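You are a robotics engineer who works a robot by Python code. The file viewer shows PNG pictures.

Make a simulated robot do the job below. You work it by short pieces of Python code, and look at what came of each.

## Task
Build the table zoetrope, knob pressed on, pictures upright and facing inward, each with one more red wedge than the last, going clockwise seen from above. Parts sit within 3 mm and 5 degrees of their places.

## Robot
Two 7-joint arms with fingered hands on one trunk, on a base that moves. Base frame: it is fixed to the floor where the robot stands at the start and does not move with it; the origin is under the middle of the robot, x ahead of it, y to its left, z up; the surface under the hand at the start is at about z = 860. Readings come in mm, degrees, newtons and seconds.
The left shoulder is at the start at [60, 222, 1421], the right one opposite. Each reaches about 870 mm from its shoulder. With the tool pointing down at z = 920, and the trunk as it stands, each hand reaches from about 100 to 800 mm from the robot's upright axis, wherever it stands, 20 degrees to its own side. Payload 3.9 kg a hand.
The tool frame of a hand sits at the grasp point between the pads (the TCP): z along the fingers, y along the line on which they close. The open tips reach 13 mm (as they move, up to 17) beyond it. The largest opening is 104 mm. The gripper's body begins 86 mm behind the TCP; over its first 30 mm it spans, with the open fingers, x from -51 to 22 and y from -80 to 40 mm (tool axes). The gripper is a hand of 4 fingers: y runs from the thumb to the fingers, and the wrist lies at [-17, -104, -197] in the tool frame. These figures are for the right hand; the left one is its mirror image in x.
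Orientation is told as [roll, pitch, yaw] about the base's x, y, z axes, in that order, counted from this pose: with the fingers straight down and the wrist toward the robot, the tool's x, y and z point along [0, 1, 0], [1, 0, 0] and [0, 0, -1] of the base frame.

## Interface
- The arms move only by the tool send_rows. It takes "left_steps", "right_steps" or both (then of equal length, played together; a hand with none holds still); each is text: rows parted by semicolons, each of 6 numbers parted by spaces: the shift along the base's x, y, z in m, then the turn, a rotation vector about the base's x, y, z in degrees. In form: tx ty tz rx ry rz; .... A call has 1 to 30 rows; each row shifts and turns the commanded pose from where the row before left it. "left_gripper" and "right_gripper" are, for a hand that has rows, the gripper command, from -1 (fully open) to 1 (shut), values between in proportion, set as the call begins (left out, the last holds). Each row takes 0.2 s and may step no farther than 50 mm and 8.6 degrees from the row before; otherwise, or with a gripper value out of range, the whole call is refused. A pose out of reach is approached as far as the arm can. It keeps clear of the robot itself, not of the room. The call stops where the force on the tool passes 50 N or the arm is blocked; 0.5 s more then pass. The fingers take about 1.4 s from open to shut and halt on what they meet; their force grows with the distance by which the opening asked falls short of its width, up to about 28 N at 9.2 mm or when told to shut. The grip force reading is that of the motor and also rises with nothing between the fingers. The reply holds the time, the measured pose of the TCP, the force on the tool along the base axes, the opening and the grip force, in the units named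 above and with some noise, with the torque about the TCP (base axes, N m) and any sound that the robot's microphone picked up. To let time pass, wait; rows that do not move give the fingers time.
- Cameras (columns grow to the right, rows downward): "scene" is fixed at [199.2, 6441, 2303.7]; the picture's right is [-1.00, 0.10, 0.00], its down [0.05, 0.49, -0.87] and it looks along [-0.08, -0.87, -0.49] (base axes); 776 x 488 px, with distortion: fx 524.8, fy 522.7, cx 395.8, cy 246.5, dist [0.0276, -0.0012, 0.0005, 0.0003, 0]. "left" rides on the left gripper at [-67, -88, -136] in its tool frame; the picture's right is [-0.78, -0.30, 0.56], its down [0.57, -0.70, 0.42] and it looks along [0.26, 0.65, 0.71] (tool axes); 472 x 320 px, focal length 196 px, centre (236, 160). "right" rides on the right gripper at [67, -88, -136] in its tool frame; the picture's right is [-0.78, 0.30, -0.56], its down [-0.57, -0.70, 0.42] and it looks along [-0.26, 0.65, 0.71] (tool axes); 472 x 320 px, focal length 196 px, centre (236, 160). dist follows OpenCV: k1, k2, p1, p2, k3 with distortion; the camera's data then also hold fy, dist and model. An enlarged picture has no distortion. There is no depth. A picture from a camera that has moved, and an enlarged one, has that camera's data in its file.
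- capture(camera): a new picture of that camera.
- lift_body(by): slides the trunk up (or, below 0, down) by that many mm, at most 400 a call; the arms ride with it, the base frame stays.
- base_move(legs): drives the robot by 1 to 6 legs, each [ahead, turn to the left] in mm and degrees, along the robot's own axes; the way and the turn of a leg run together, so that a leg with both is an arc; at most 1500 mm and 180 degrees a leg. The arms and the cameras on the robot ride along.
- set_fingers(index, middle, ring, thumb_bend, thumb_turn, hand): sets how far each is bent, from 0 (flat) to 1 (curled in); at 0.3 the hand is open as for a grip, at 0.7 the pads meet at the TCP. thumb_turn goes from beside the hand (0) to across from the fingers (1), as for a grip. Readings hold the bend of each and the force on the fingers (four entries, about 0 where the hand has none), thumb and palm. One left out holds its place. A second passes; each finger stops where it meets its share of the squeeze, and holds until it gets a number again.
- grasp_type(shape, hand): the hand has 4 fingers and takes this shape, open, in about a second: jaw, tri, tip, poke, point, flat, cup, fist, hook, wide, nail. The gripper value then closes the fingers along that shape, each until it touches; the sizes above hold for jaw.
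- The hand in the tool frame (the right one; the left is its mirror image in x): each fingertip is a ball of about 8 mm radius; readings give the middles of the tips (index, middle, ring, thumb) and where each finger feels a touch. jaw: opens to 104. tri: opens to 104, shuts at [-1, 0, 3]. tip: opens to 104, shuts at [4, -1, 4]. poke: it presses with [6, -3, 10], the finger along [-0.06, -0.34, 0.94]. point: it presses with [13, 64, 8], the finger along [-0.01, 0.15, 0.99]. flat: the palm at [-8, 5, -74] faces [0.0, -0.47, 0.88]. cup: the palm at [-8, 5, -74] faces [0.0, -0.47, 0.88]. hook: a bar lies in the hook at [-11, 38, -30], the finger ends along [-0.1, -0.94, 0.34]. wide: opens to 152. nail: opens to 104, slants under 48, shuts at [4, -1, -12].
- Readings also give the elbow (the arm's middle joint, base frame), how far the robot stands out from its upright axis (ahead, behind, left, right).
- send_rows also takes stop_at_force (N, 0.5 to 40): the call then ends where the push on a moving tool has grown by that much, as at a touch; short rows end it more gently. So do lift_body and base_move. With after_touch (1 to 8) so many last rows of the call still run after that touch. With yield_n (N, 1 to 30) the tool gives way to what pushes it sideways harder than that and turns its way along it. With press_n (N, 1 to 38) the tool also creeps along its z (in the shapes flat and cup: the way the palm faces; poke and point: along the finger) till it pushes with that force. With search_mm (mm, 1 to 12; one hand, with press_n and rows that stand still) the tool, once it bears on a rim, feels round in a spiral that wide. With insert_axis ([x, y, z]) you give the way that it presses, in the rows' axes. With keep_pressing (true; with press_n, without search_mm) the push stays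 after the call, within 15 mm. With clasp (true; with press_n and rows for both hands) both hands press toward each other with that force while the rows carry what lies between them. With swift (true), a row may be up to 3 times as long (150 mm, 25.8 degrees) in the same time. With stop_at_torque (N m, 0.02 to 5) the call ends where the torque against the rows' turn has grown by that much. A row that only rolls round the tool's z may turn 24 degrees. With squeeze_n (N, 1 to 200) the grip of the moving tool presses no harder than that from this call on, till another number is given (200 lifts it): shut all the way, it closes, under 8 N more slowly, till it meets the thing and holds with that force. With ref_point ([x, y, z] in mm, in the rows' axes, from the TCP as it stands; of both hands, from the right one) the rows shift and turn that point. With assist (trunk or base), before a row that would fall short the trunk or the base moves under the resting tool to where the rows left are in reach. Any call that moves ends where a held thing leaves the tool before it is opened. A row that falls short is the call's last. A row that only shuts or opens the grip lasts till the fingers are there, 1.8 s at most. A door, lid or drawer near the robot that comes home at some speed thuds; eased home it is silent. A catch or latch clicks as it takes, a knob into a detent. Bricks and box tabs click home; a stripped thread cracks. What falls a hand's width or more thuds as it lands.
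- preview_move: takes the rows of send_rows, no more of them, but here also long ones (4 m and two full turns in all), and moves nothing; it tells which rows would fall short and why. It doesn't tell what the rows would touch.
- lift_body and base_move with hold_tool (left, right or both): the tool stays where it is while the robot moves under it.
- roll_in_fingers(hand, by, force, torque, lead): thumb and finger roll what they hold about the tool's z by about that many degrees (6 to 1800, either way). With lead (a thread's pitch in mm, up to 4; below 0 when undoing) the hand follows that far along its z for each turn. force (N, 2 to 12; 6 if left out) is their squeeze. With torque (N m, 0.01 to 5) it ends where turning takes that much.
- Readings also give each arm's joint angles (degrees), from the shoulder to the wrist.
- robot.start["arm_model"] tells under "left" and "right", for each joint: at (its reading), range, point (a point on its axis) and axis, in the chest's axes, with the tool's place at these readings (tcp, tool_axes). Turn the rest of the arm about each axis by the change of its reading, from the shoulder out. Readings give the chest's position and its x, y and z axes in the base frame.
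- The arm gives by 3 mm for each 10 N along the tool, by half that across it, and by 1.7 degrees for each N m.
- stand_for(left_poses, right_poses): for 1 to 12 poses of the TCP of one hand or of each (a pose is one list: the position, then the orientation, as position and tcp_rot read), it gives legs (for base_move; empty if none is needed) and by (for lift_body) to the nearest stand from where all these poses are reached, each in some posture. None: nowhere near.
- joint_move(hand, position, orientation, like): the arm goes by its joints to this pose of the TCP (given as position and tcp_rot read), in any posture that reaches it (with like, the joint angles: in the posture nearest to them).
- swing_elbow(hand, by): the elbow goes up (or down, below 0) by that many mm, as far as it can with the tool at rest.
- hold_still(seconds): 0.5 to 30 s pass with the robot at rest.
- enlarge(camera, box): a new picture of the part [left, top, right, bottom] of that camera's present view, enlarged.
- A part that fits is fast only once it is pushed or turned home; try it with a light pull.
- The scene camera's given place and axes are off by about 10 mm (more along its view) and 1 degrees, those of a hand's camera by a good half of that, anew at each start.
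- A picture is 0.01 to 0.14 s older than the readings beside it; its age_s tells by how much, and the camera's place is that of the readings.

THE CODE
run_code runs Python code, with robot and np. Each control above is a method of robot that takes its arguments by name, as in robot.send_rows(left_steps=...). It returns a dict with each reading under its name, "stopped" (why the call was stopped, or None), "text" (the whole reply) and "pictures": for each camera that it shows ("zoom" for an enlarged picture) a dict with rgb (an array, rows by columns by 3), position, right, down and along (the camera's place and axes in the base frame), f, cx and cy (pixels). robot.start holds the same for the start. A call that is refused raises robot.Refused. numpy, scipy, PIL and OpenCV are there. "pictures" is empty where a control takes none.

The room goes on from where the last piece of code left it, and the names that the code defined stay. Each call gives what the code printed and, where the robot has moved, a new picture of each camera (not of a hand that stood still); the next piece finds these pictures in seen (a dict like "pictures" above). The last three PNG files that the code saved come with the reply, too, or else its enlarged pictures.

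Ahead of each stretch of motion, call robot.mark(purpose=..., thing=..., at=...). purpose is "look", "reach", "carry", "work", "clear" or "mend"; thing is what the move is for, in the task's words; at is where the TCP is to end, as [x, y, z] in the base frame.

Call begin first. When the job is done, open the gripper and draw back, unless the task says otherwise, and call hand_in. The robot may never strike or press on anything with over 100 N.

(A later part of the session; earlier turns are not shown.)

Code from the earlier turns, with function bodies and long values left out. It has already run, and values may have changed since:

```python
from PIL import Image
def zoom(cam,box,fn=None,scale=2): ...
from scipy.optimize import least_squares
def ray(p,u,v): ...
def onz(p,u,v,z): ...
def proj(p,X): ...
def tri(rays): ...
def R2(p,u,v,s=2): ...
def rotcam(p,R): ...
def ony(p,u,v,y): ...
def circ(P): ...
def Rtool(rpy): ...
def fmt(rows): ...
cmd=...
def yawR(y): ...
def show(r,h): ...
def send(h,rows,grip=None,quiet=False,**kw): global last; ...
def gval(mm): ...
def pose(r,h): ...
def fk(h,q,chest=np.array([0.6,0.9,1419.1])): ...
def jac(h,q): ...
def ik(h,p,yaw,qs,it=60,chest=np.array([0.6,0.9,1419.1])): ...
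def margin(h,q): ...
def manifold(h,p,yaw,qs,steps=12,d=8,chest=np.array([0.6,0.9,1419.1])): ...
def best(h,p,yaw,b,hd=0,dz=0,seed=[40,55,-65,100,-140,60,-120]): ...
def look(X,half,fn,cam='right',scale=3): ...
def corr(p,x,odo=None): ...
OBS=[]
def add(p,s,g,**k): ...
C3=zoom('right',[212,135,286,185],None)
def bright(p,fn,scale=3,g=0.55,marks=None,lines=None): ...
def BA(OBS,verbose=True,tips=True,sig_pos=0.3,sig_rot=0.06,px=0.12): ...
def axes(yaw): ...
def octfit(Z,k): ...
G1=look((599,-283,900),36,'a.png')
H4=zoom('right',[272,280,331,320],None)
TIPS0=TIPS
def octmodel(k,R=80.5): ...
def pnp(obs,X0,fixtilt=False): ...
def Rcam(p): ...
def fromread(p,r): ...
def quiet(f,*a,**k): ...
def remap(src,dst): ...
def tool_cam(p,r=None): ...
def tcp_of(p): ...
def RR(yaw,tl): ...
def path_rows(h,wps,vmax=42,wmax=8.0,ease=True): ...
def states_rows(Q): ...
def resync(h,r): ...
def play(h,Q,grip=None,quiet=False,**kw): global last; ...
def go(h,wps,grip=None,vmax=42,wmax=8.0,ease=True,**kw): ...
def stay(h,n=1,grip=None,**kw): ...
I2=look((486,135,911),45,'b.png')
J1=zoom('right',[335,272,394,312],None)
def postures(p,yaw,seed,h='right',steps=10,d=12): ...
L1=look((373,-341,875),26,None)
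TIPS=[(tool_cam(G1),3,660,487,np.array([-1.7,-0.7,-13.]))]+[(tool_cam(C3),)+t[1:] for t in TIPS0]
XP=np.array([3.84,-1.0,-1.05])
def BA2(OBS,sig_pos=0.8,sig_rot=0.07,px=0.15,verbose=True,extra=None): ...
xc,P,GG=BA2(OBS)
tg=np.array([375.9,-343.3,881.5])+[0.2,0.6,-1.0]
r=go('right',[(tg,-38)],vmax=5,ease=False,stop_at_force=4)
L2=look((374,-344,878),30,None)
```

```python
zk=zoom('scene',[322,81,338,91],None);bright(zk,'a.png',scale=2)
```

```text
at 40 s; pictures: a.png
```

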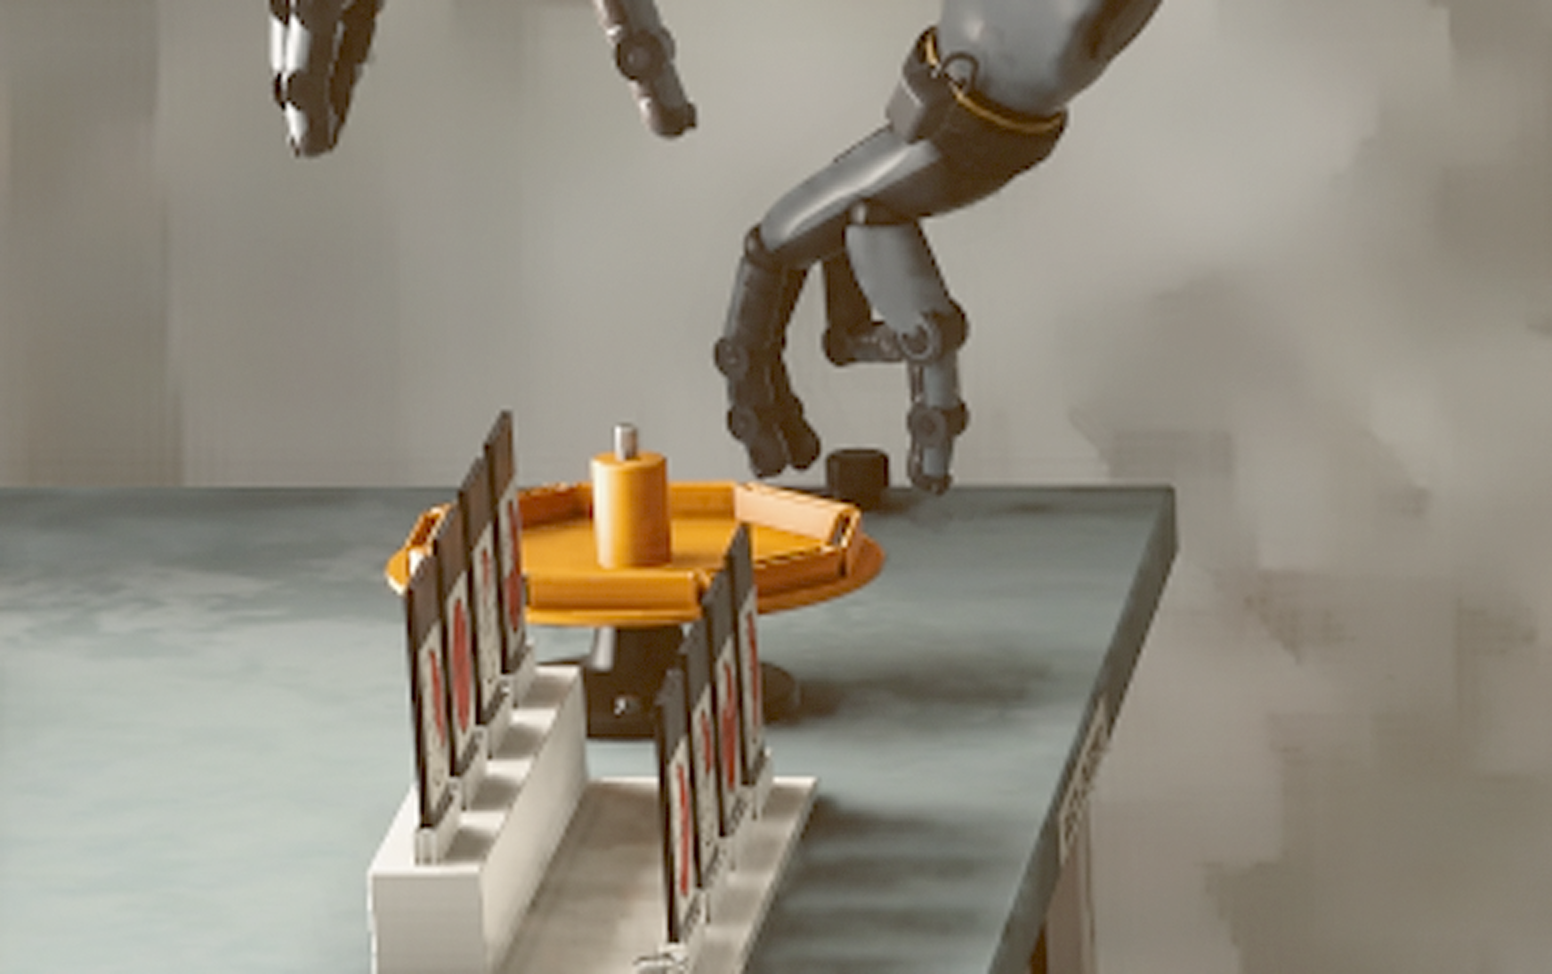

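```python
kn=onz(corr(L2,xc),582/3,494/3,875.6);ex,ey=axes(-38)
d=kn+1.7*ex+0.7*ey+[0,0,3.4]-tcp_of(L2)[0];print(kn,d)
r=go('right',[(cmd['right'][0]+d,-38)],vmax=3,ease=False,quiet=True)
r=stay('right',1,grip=1,squeeze_n=20);V14=r;print(r.get('right_touch'))
L3=look((374,-344,876),30,None);bright(L3,'a.png')
```

```text
[ 374.77 -343.89  875.6 ] [ 0.79 -0.25 -2.6 ]
t 42.8 stopped None
  position [375.6, -345.3, 878.5]
  tcp_rot [0.1, 0.0, -37.8]
  force [0.2, 0.3, 0.2]
  ft_torque [0.0, -0.02, -0.02]
  opening 15.7
  grip_force 14.5
  finger forces [4.3, 2.7, 0.1, 0.1, 7.2, 0.0]
  fingertips [[7.9, 13.4, 3.6], [-10.5, 13.3, 4.0], [-29.5, -6.7, -54.5], [-0.3, -21.6, 4.0]]
  joint angles [-9.7, 96.6, -39.6, 99.3, -156.0, 25.7, -81.8]
  elbow [104.7, -298.3, 1368.6]
  ["right joints allow a turn about the tool's z of: [360.0, -130.0]", 'stops so far: 1']
[[4.7, 8.4, 4.8], [-7.3, 8.2, 4.7], None, [-0.2, -15.1, 2.8]]
at 43 s; pictures: scene, right, a.png
```

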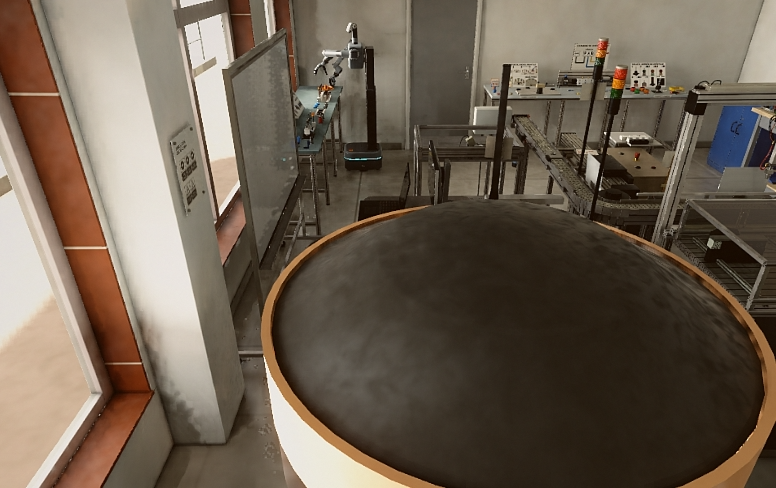

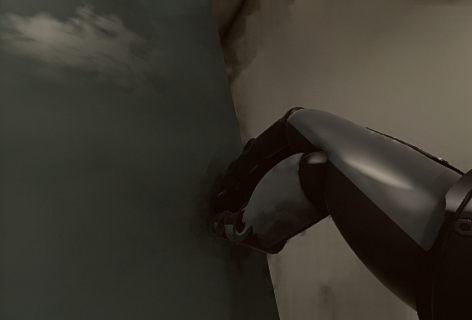

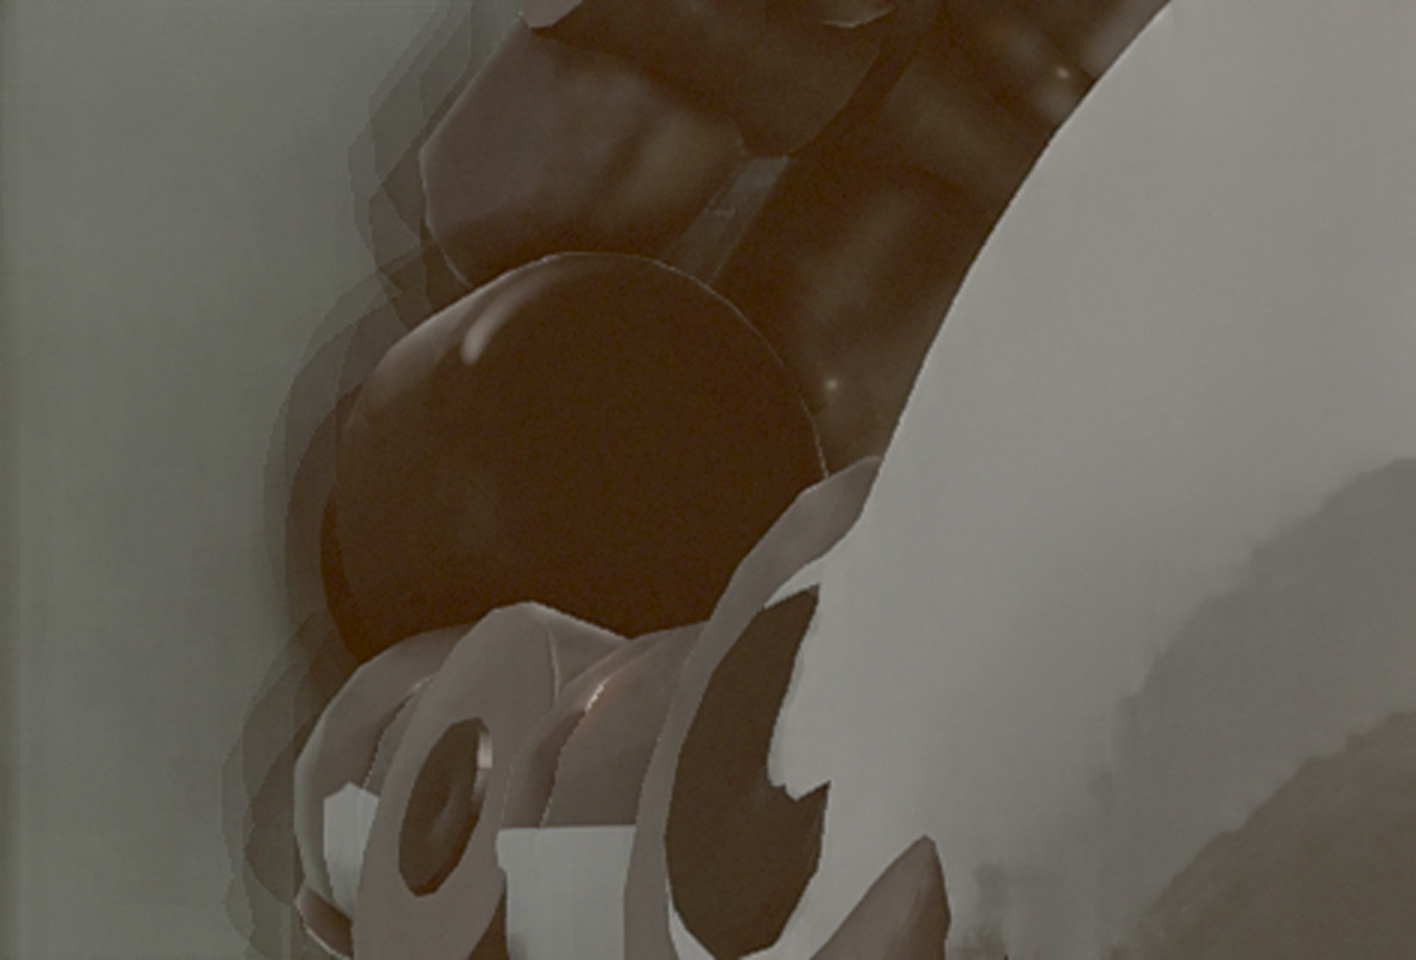

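```python
print('knob in tool',onz(corr(tool_cam(L3),xc),582/3,505/3,3.4))
robot.mark(purpose='carry',thing='knob',at=[452,-1,980])
c=cmd['right'][0].copy()
wps=[(c+[0,0,22],-38),((395,-255,975),-38),((435,-80,1012),-38),((449,-13,1004),-38)]
print(robot.preview_move(right_steps=fmt(path_rows('right',wps)[0]))['text'])
r=go('right',wps,vmax=36,squeeze_n=28);V15=r;print(r.get('right_touch'))
M1=look((450,-5,985),36,None);bright(M1,'a.png',g=0.7,marks=proj(corr(M1,xc),P['sp']))
zk=zoom('scene',[311,76,333,90],None);bright(zk,'b.png',scale=2,g=0.8)
print(tcp_of(M1)[0],cmd['right'][0])
```

```text
knob in tool [-0.78 -2.9   3.4 ]
every row is in reach
right fingertips at the last pose, as now bent (base frame): [[463.0, -16.0, 1000.0], [452.0, -31.0, 1000.0], [424.0, -34.0, 1059.0], [432.0, -2.0, 1001.0]]
t 45.9 stopped None
  position [447.7, -17.2, 1004.5]
  tcp_rot [0.0, -0.1, -37.8]
  force [0.2, 0.9, -1.1]
  ft_torque [0.01, 0.04, 0.02]
  opening 12.1
  grip_force 27.5
  finger forces [15.1, 12.7, 0.0, 0.0, 24.5, 0.0]
  fingertips [[7.2, 11.8, 4.7], [-10.7, 11.8, 3.2], [-30.1, -5.5, -64.1], [-0.7, -19.4, 1.6]]
  joint angles [18.4, 67.0, -38.0, 132.6, -155.1, 93.9, -86.6]
  elbow [187.1, -266.9, 1245.4]
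  ["right joints allow a turn about the tool's z of: [280.0, -70.0]", 'stops so far: 1']
[[5.2, 9.4, 4.9], [-8.1, 9.6, 3.2], None, [-1.1, -14.2, 3.8]]
[ 448.63  -16.87 1003.9 ] [ 449.  -13. 1004.]
at 46 s; pictures: scene, right, a.png, b.png
```

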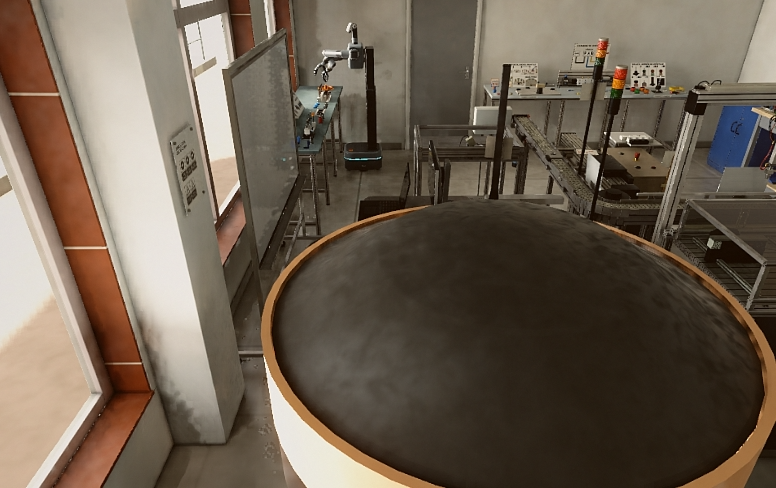

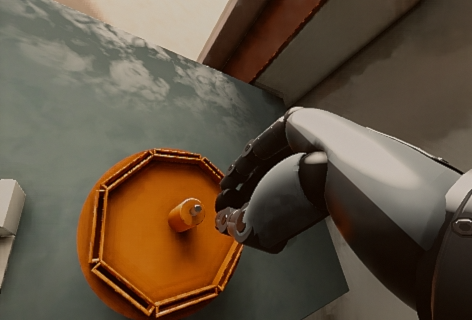

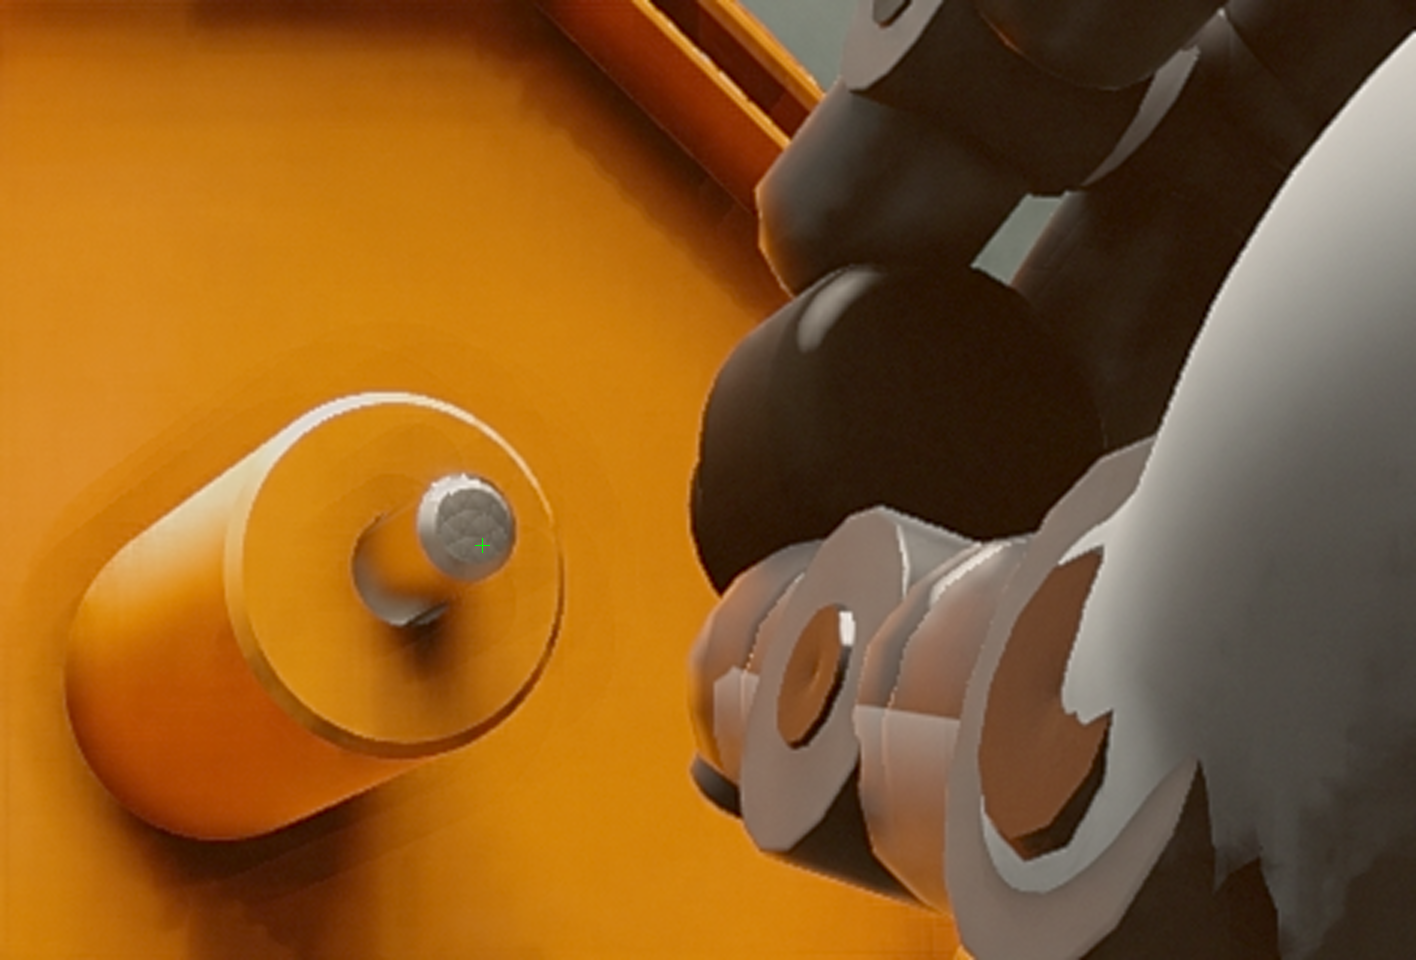

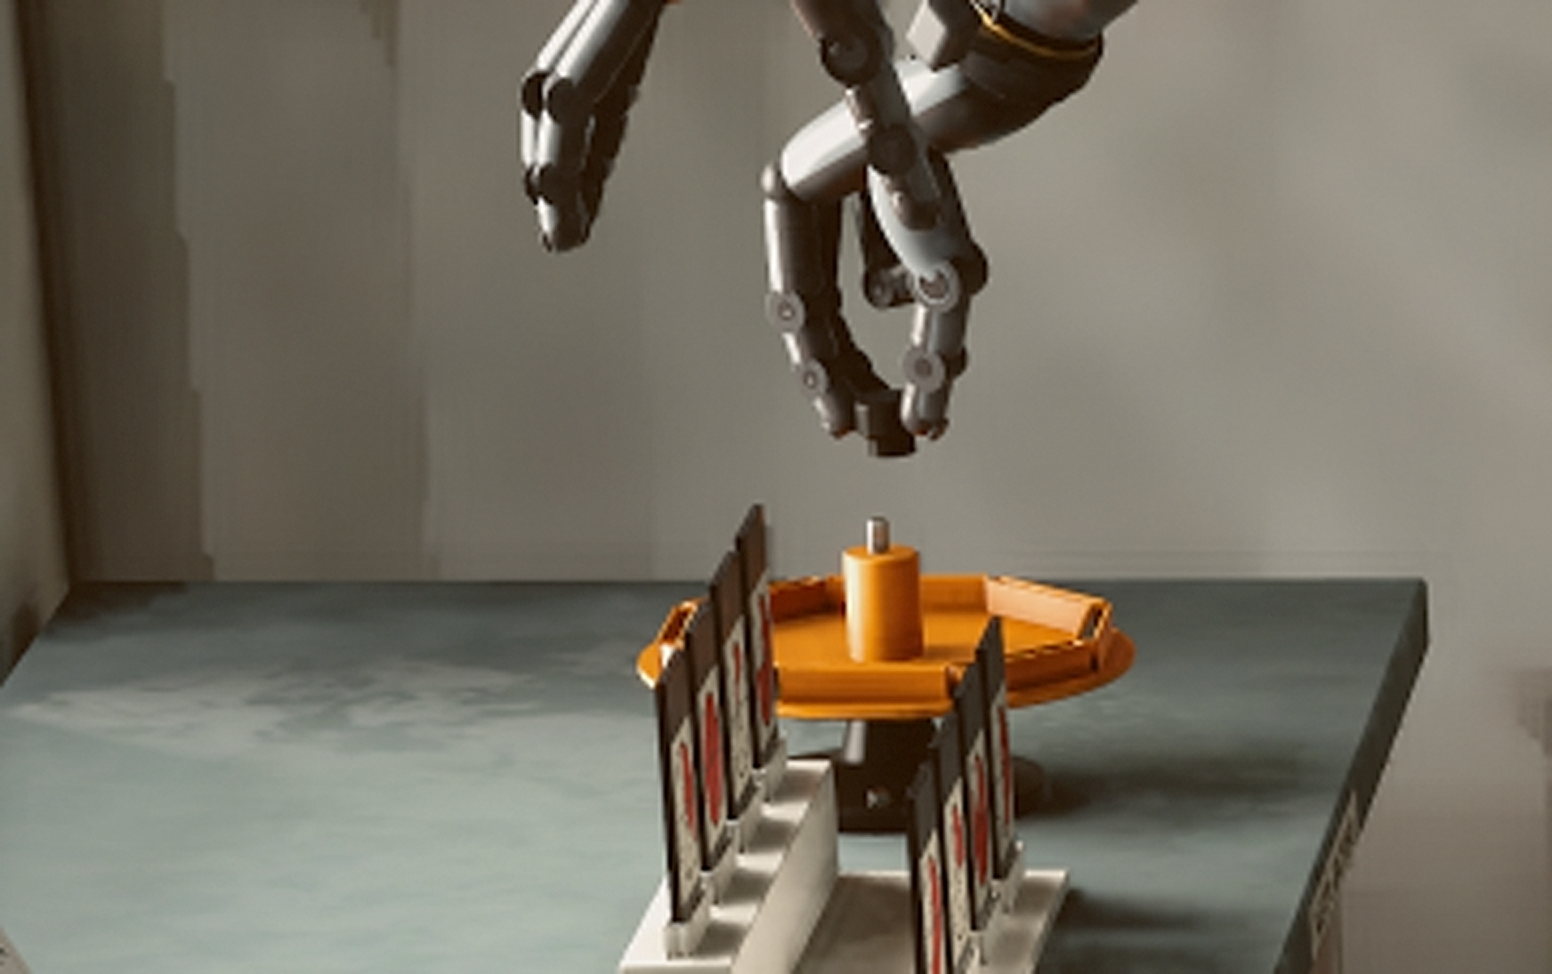

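```python
u0=(0-L3['cx'])/L3['f']*196+236;v0=(0-L3['cy'])/L3['f']*196+160;print(u0,v0,472/L3['f']*196)
M2=zoom('right',[205,178,264,218],None)
bright(M2,'a.png',g=0.5)
q=dict(M2);q['rgb']=remap(L3,M2);bright(q,'b.png',g=0.5)
im=Image.fromarray(zk['rgb']).crop((390,170,500,290)).resize((880,960),Image.BICUBIC)
im=Image.fromarray((255*(np.array(im)/255.)**0.6).astype(np.uint8));im.save('c.png')
```

```text
193.75490289868935 172.99416435473069 88.50282215631877
at 46 s; pictures: a.png, b.png, c.png
```

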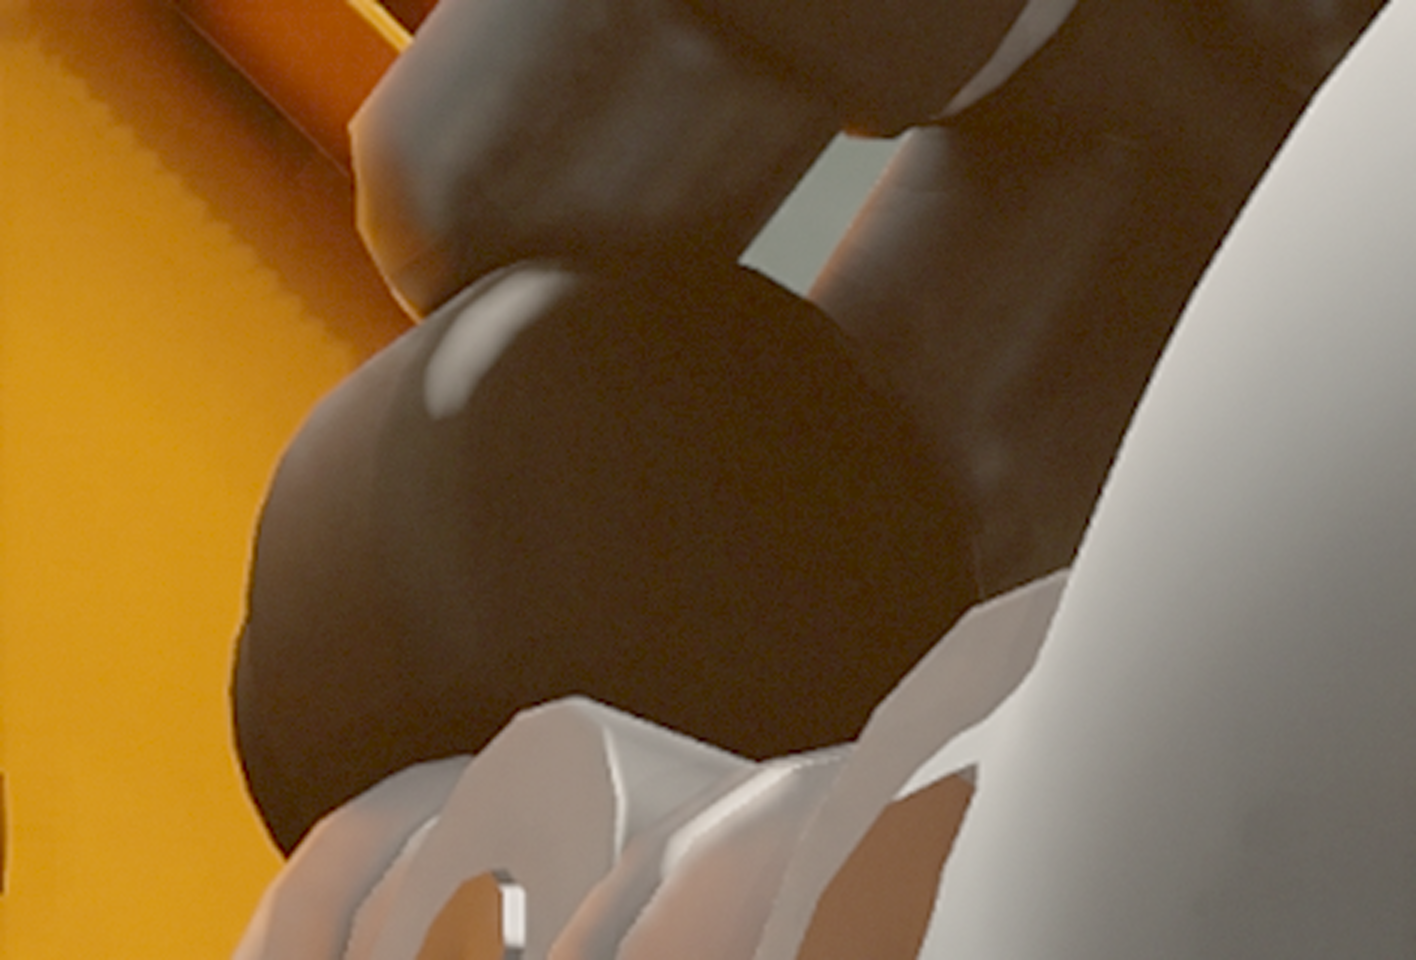

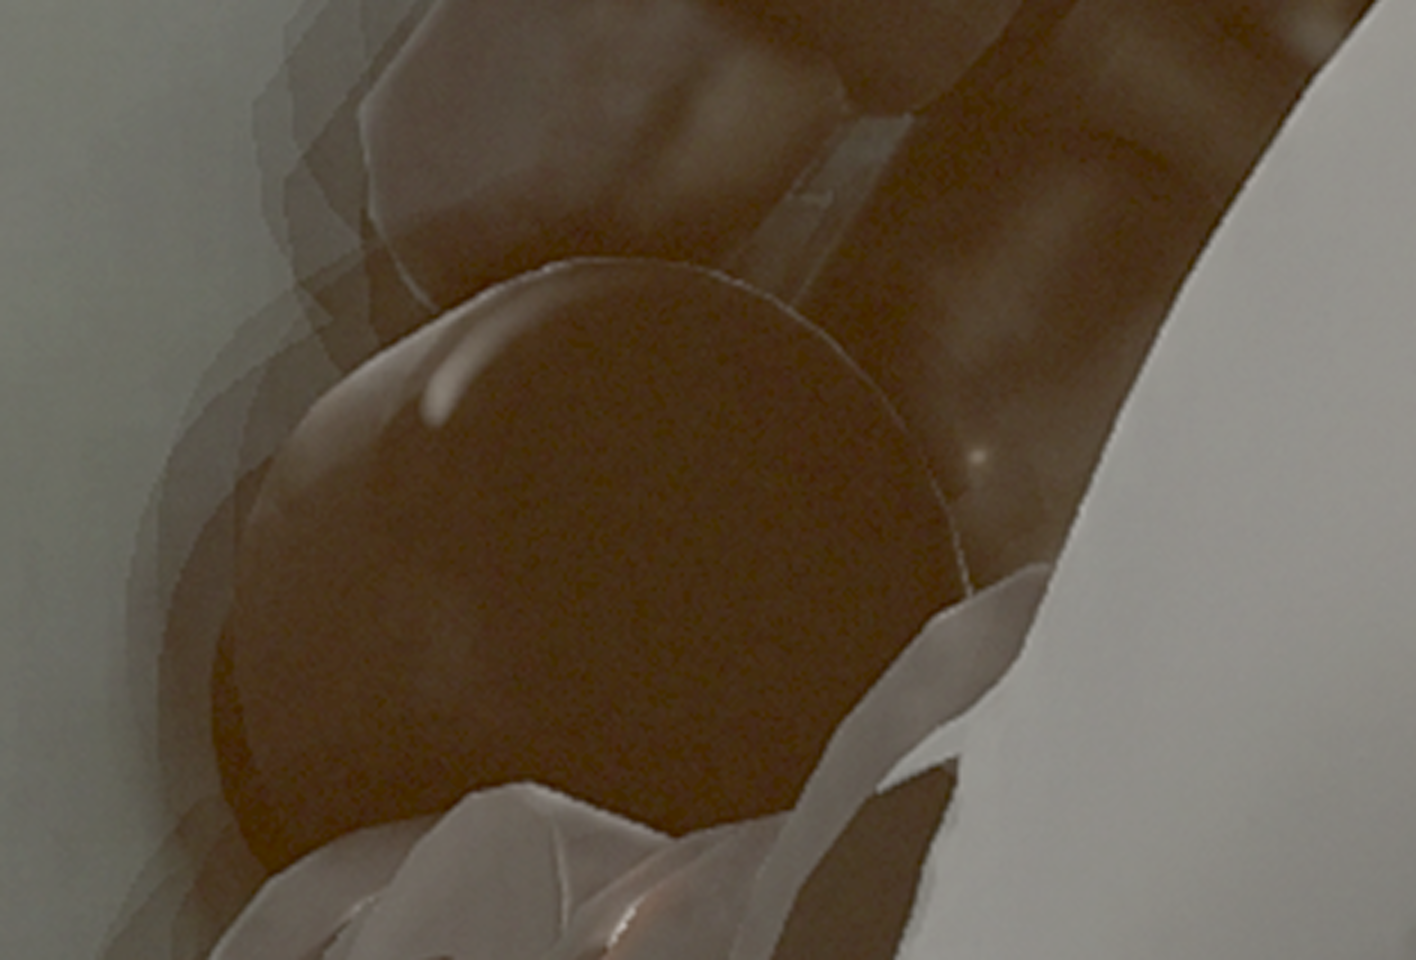

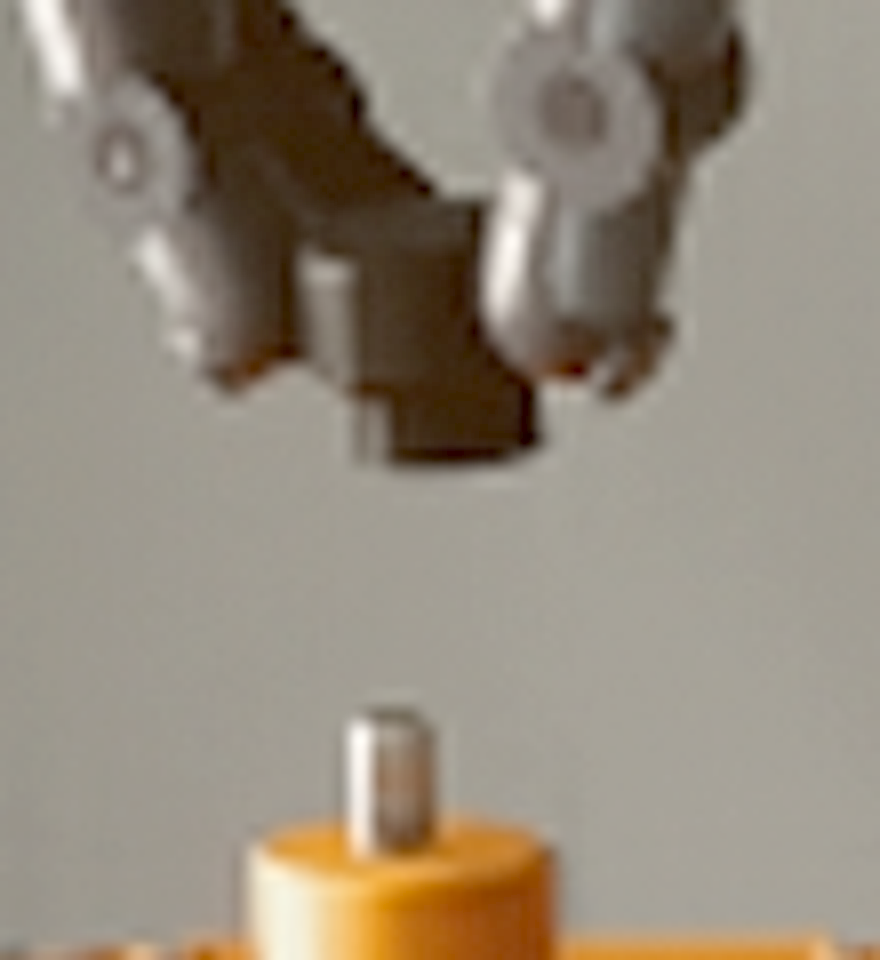

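```python
tcp,Rt=tcp_of(M1)
spM=onz(corr(M1,xc),470/3,525/3,969.5)
knb=tcp+Rt@np.array([-1.4,-2.0,19.3])
print(spM,knb,spM-knb, 'hubtop ray',onz(corr(M1,xc),401/3,572/3,957.5))
add(M1,3,9,sp=(470,525))
xc2,P2,GG2=BA2(OBS)
print(onz(corr(M1,xc2),470/3,525/3,P2['sp'][2]))
```

```text
[452.11  -0.31 969.5 ] [446.14 -16.76 984.61] [  5.97  16.45 -15.11] hubtop ray [451.56  -0.14 957.5 ]
cost 19.3 rot [ 0.09  0.48 -0.13] +- [0.11 0.12 0.12] trans [ 4.01 -0.88 -0.82] +- [0.64 0.65 0.78] octR 80.48 878.8
hub [ 574.3  -275.86  904.72] +- [1.06 1.59 1.85]
knob [ 374.03 -344.03  877.94] +- [0.95 1.84 1.93]
r1 [506.99 133.69 910.93] +- [0.99 0.78 1.8 ]
r2 [468.56 136.61 910.95] +- [0.92 0.78 1.82]
s1 [454.81  44.36 879.39] +- [0.8  0.77 1.83]
s2 [447.2  -46.79 879.4 ] +- [0.73 0.92 1.84]
sp [450.98  -1.15 969.07] +- [0.72 0.81 1.53]
wa [450.93  -1.1  915.45] +- [0.73 0.81 1.81]
big []
Gpos {0: [-0.0, 0.0, 0.0], 1: [0.2, 0.5, -0.4], 2: [0.3, -0.4, 0.3], 3: [-0.2, -0.4, 0.1], 4: [0.2, 0.1, 0.0], 5: [-0.6, -1.0, 0.1], 6: [0.1, -0.2, 0.2], 7: [0.0, 0.1, -0.1], 8: [-0.1, 0.4, -0.1], 9: [0.6, 1.1, -0.1]}
[452.24  -0.74 969.07]
at 46 s; pictures: none, as the robot has not moved
```

```python
xc=xc2;P=P2
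c=cmd['right'][0].copy()
r=go('right',[(c+[5.5,15,-5],-38),(c+[6.1,16.2,-11],-38)],vmax=8,ease=False);V16=r
M3=look((450,-1,965),30,None);bright(M3,'a.png',g=0.7)
zk=zoom('scene',[311,76,333,90],None)
def scrop(zk,box,fn,s=8):
    im=Image.fromarray(zk['rgb']).crop(box);im=im.resize((im.width*s,im.height*s),Image.BICUBIC)
    Image.fromarray((255*(np.array(im)/255.)**0.6).astype(np.uint8)).save(fn)
scrop(zk,(390,190,500,310),'b.png')
print(tcp_of(M3)[0],cmd['right'][0])
```

```text
t 46.8 stopped None
  position [454.4, 1.9, 993.6]
  tcp_rot [0.0, 0.0, -37.8]
  force [-0.5, 0.0, -0.5]
  ft_torque [0.02, 0.0, 0.0]
  opening 12.1
  grip_force 27.8
  finger forces [15.5, 12.6, 0.1, 0.0, 24.7, 0.0]
  fingertips [[8.1, 12.8, 4.2], [-10.7, 11.8, 3.2], [-30.1, -5.5, -64.1], [-0.7, -19.4, 1.6]]
  joint angles [22.4, 63.2, -42.9, 130.2, -157.0, 95.5, -85.2]
  elbow [206.0, -254.6, 1234.8]
  ["right joints allow a turn about the tool's z of: [280.0, -70.0]", 'stops so far: 1']
[455.16   1.75 992.99] [455.1   3.2 993. ]
at 47 s; pictures: scene, right, a.png, b.png
```

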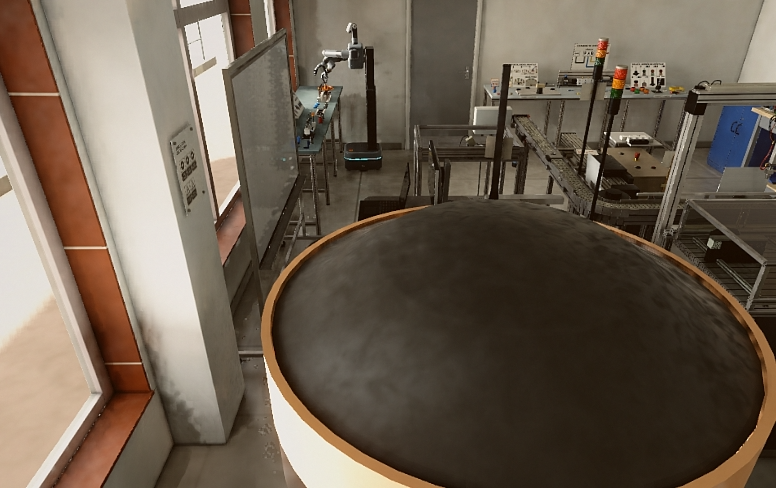

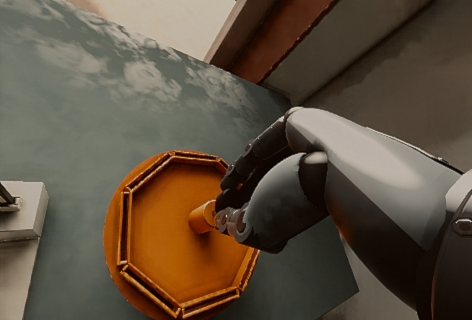

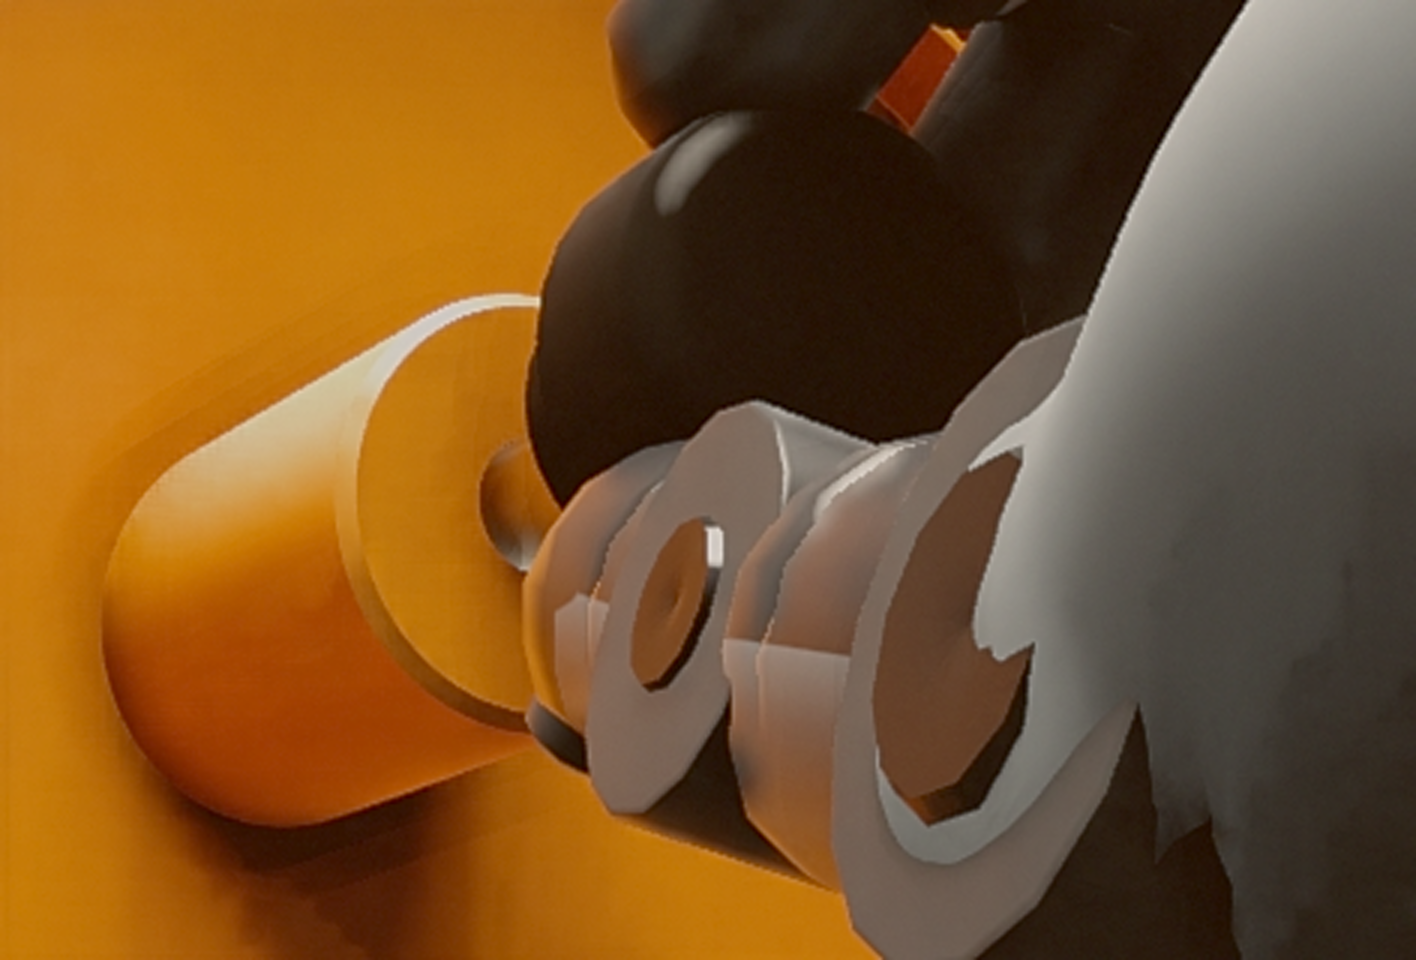

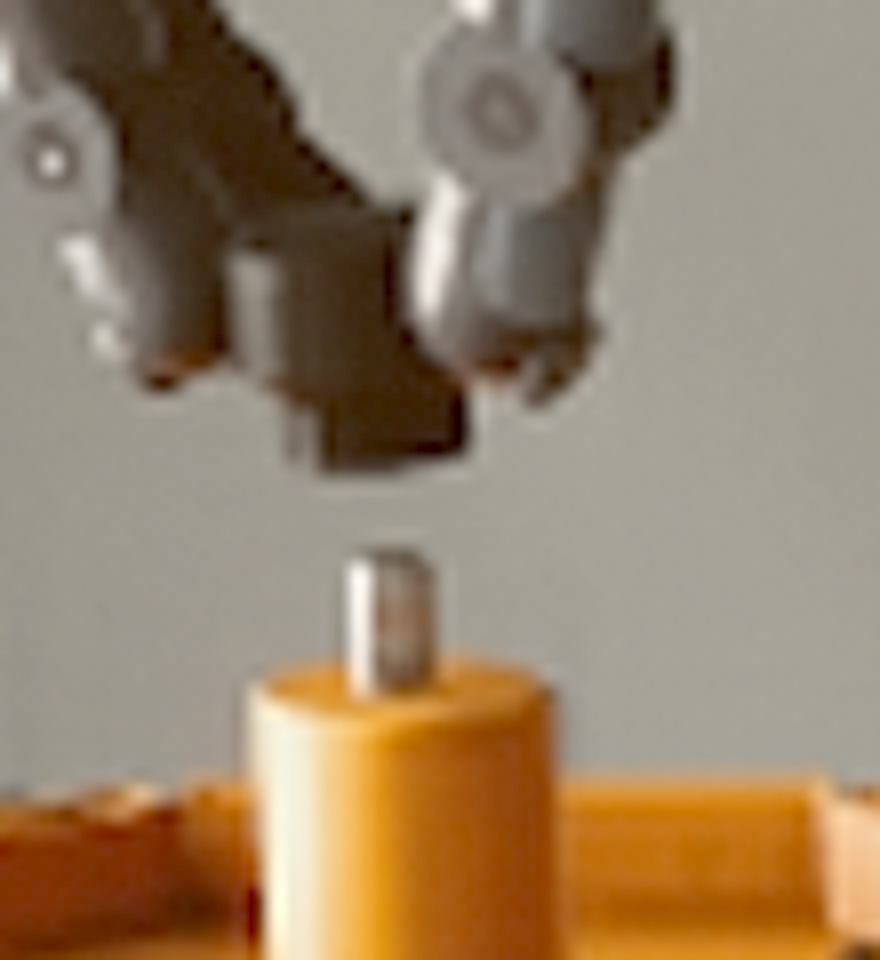

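```python
tcp,Rt=tcp_of(M3);knb=tcp+Rt@np.array([-1.4,-2.0,15.5])
for z in(954,956,958):
    print(z,onz(corr(M3,xc),536/3,507/3,z)-knb)
def circle3(c,r,n=60): a=np.linspace(0,2*np.pi,n);return np.array(c)+np.c_[r*np.cos(a),r*np.sin(a),0*a]
m3=corr(M3,xc);hc=onz(m3,536/3,507/3,956)
bright(M3,'a.png',g=0.7,lines=[proj(m3,circle3(hc,13)),proj(m3,circle3(hc,4.2)),proj(m3,circle3(hc-[0,0,38],14)),proj(m3,circle3(knb,9)),proj(m3,circle3(knb+[0,0,7.5],12.5)),proj(m3,circle3(knb+[0,0,19],12.5))])
```

```text
954 [ -0.9   -3.96 -23.5 ]
956 [ -1.18  -2.75 -21.5 ]
958 [ -1.47  -1.53 -19.5 ]
at 47 s; pictures: a.png
```

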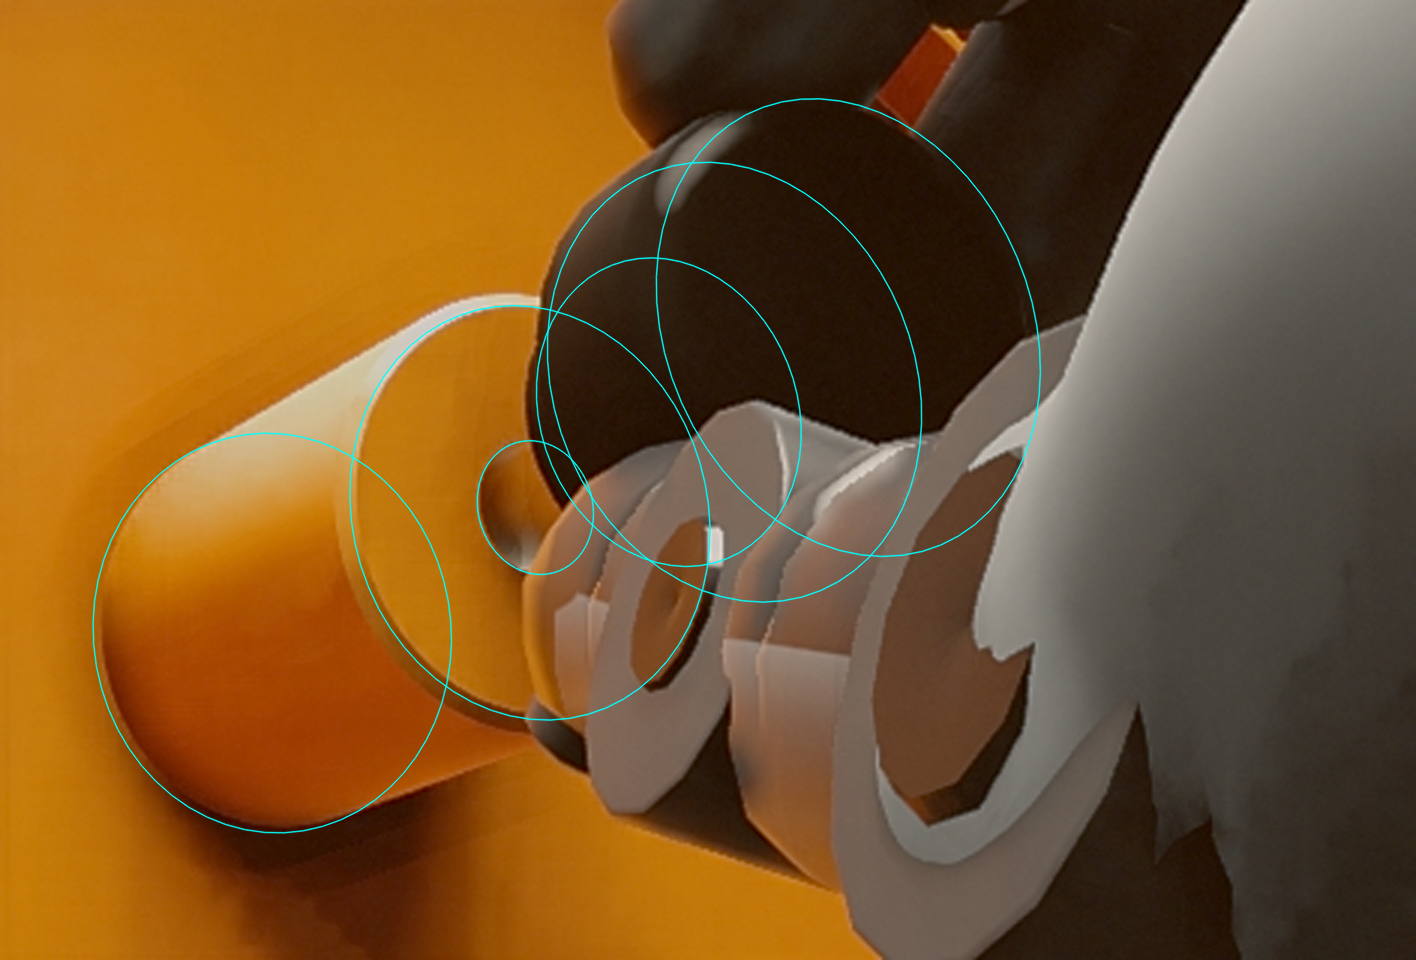

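```python
robot.mark(purpose='work',thing='knob',at=[454,-1,973])
c=cmd['right'][0].copy()
r=go('right',[(c+[-1.1,-3.0,-4],-38),(c+[-1.1,-3.0,-21],-38)],vmax=2.6,ease=False,stop_at_force=4);V17=r
M4=look((450,-1,965),30,None);bright(M4,'a.png',g=0.7)
zk=zoom('scene',[311,76,333,90],None);scrop(zk,(390,190,500,310),'b.png')
print(tcp_of(M4)[0],cmd['right'][0])
```

```text
t 48.9 stopped stopped in row 8 (right hand): the force on the tool changed by as much as was asked; the commanded pose now lies on the row's line, as far along as the tool got
  position [453.8, -1.6, 981.8]
  tcp_rot [0.1, -0.1, -37.8]
  force [1.4, 0.2, -0.7]
  ft_torque [-0.05, -0.05, 0.0]
  opening 12.1
  grip_force 27.6
  finger forces [15.9, 13.4, 0.1, 0.0, 24.2, 0.1]
  fingertips [[8.1, 12.8, 4.2], [-10.7, 11.8, 3.2], [-30.1, -5.5, -64.1], [-0.7, -19.4, 1.6]]
  joint angles [21.5, 63.4, -44.0, 129.2, -158.3, 93.6, -84.7]
  elbow [203.3, -255.2, 1231.9]
  ["right joints allow a turn about the tool's z of: [320.0, -70.0]", 'stops so far: 1', "stopped in row 8 (right hand): the force on the tool changed by as much as was asked; the commanded pose now lies on the row's line, as far along as the tool got"]
[455.02  -2.14 980.62] [453.8  -1.6 981.8]
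at 49 s; pictures: scene, right, a.png, b.png
```

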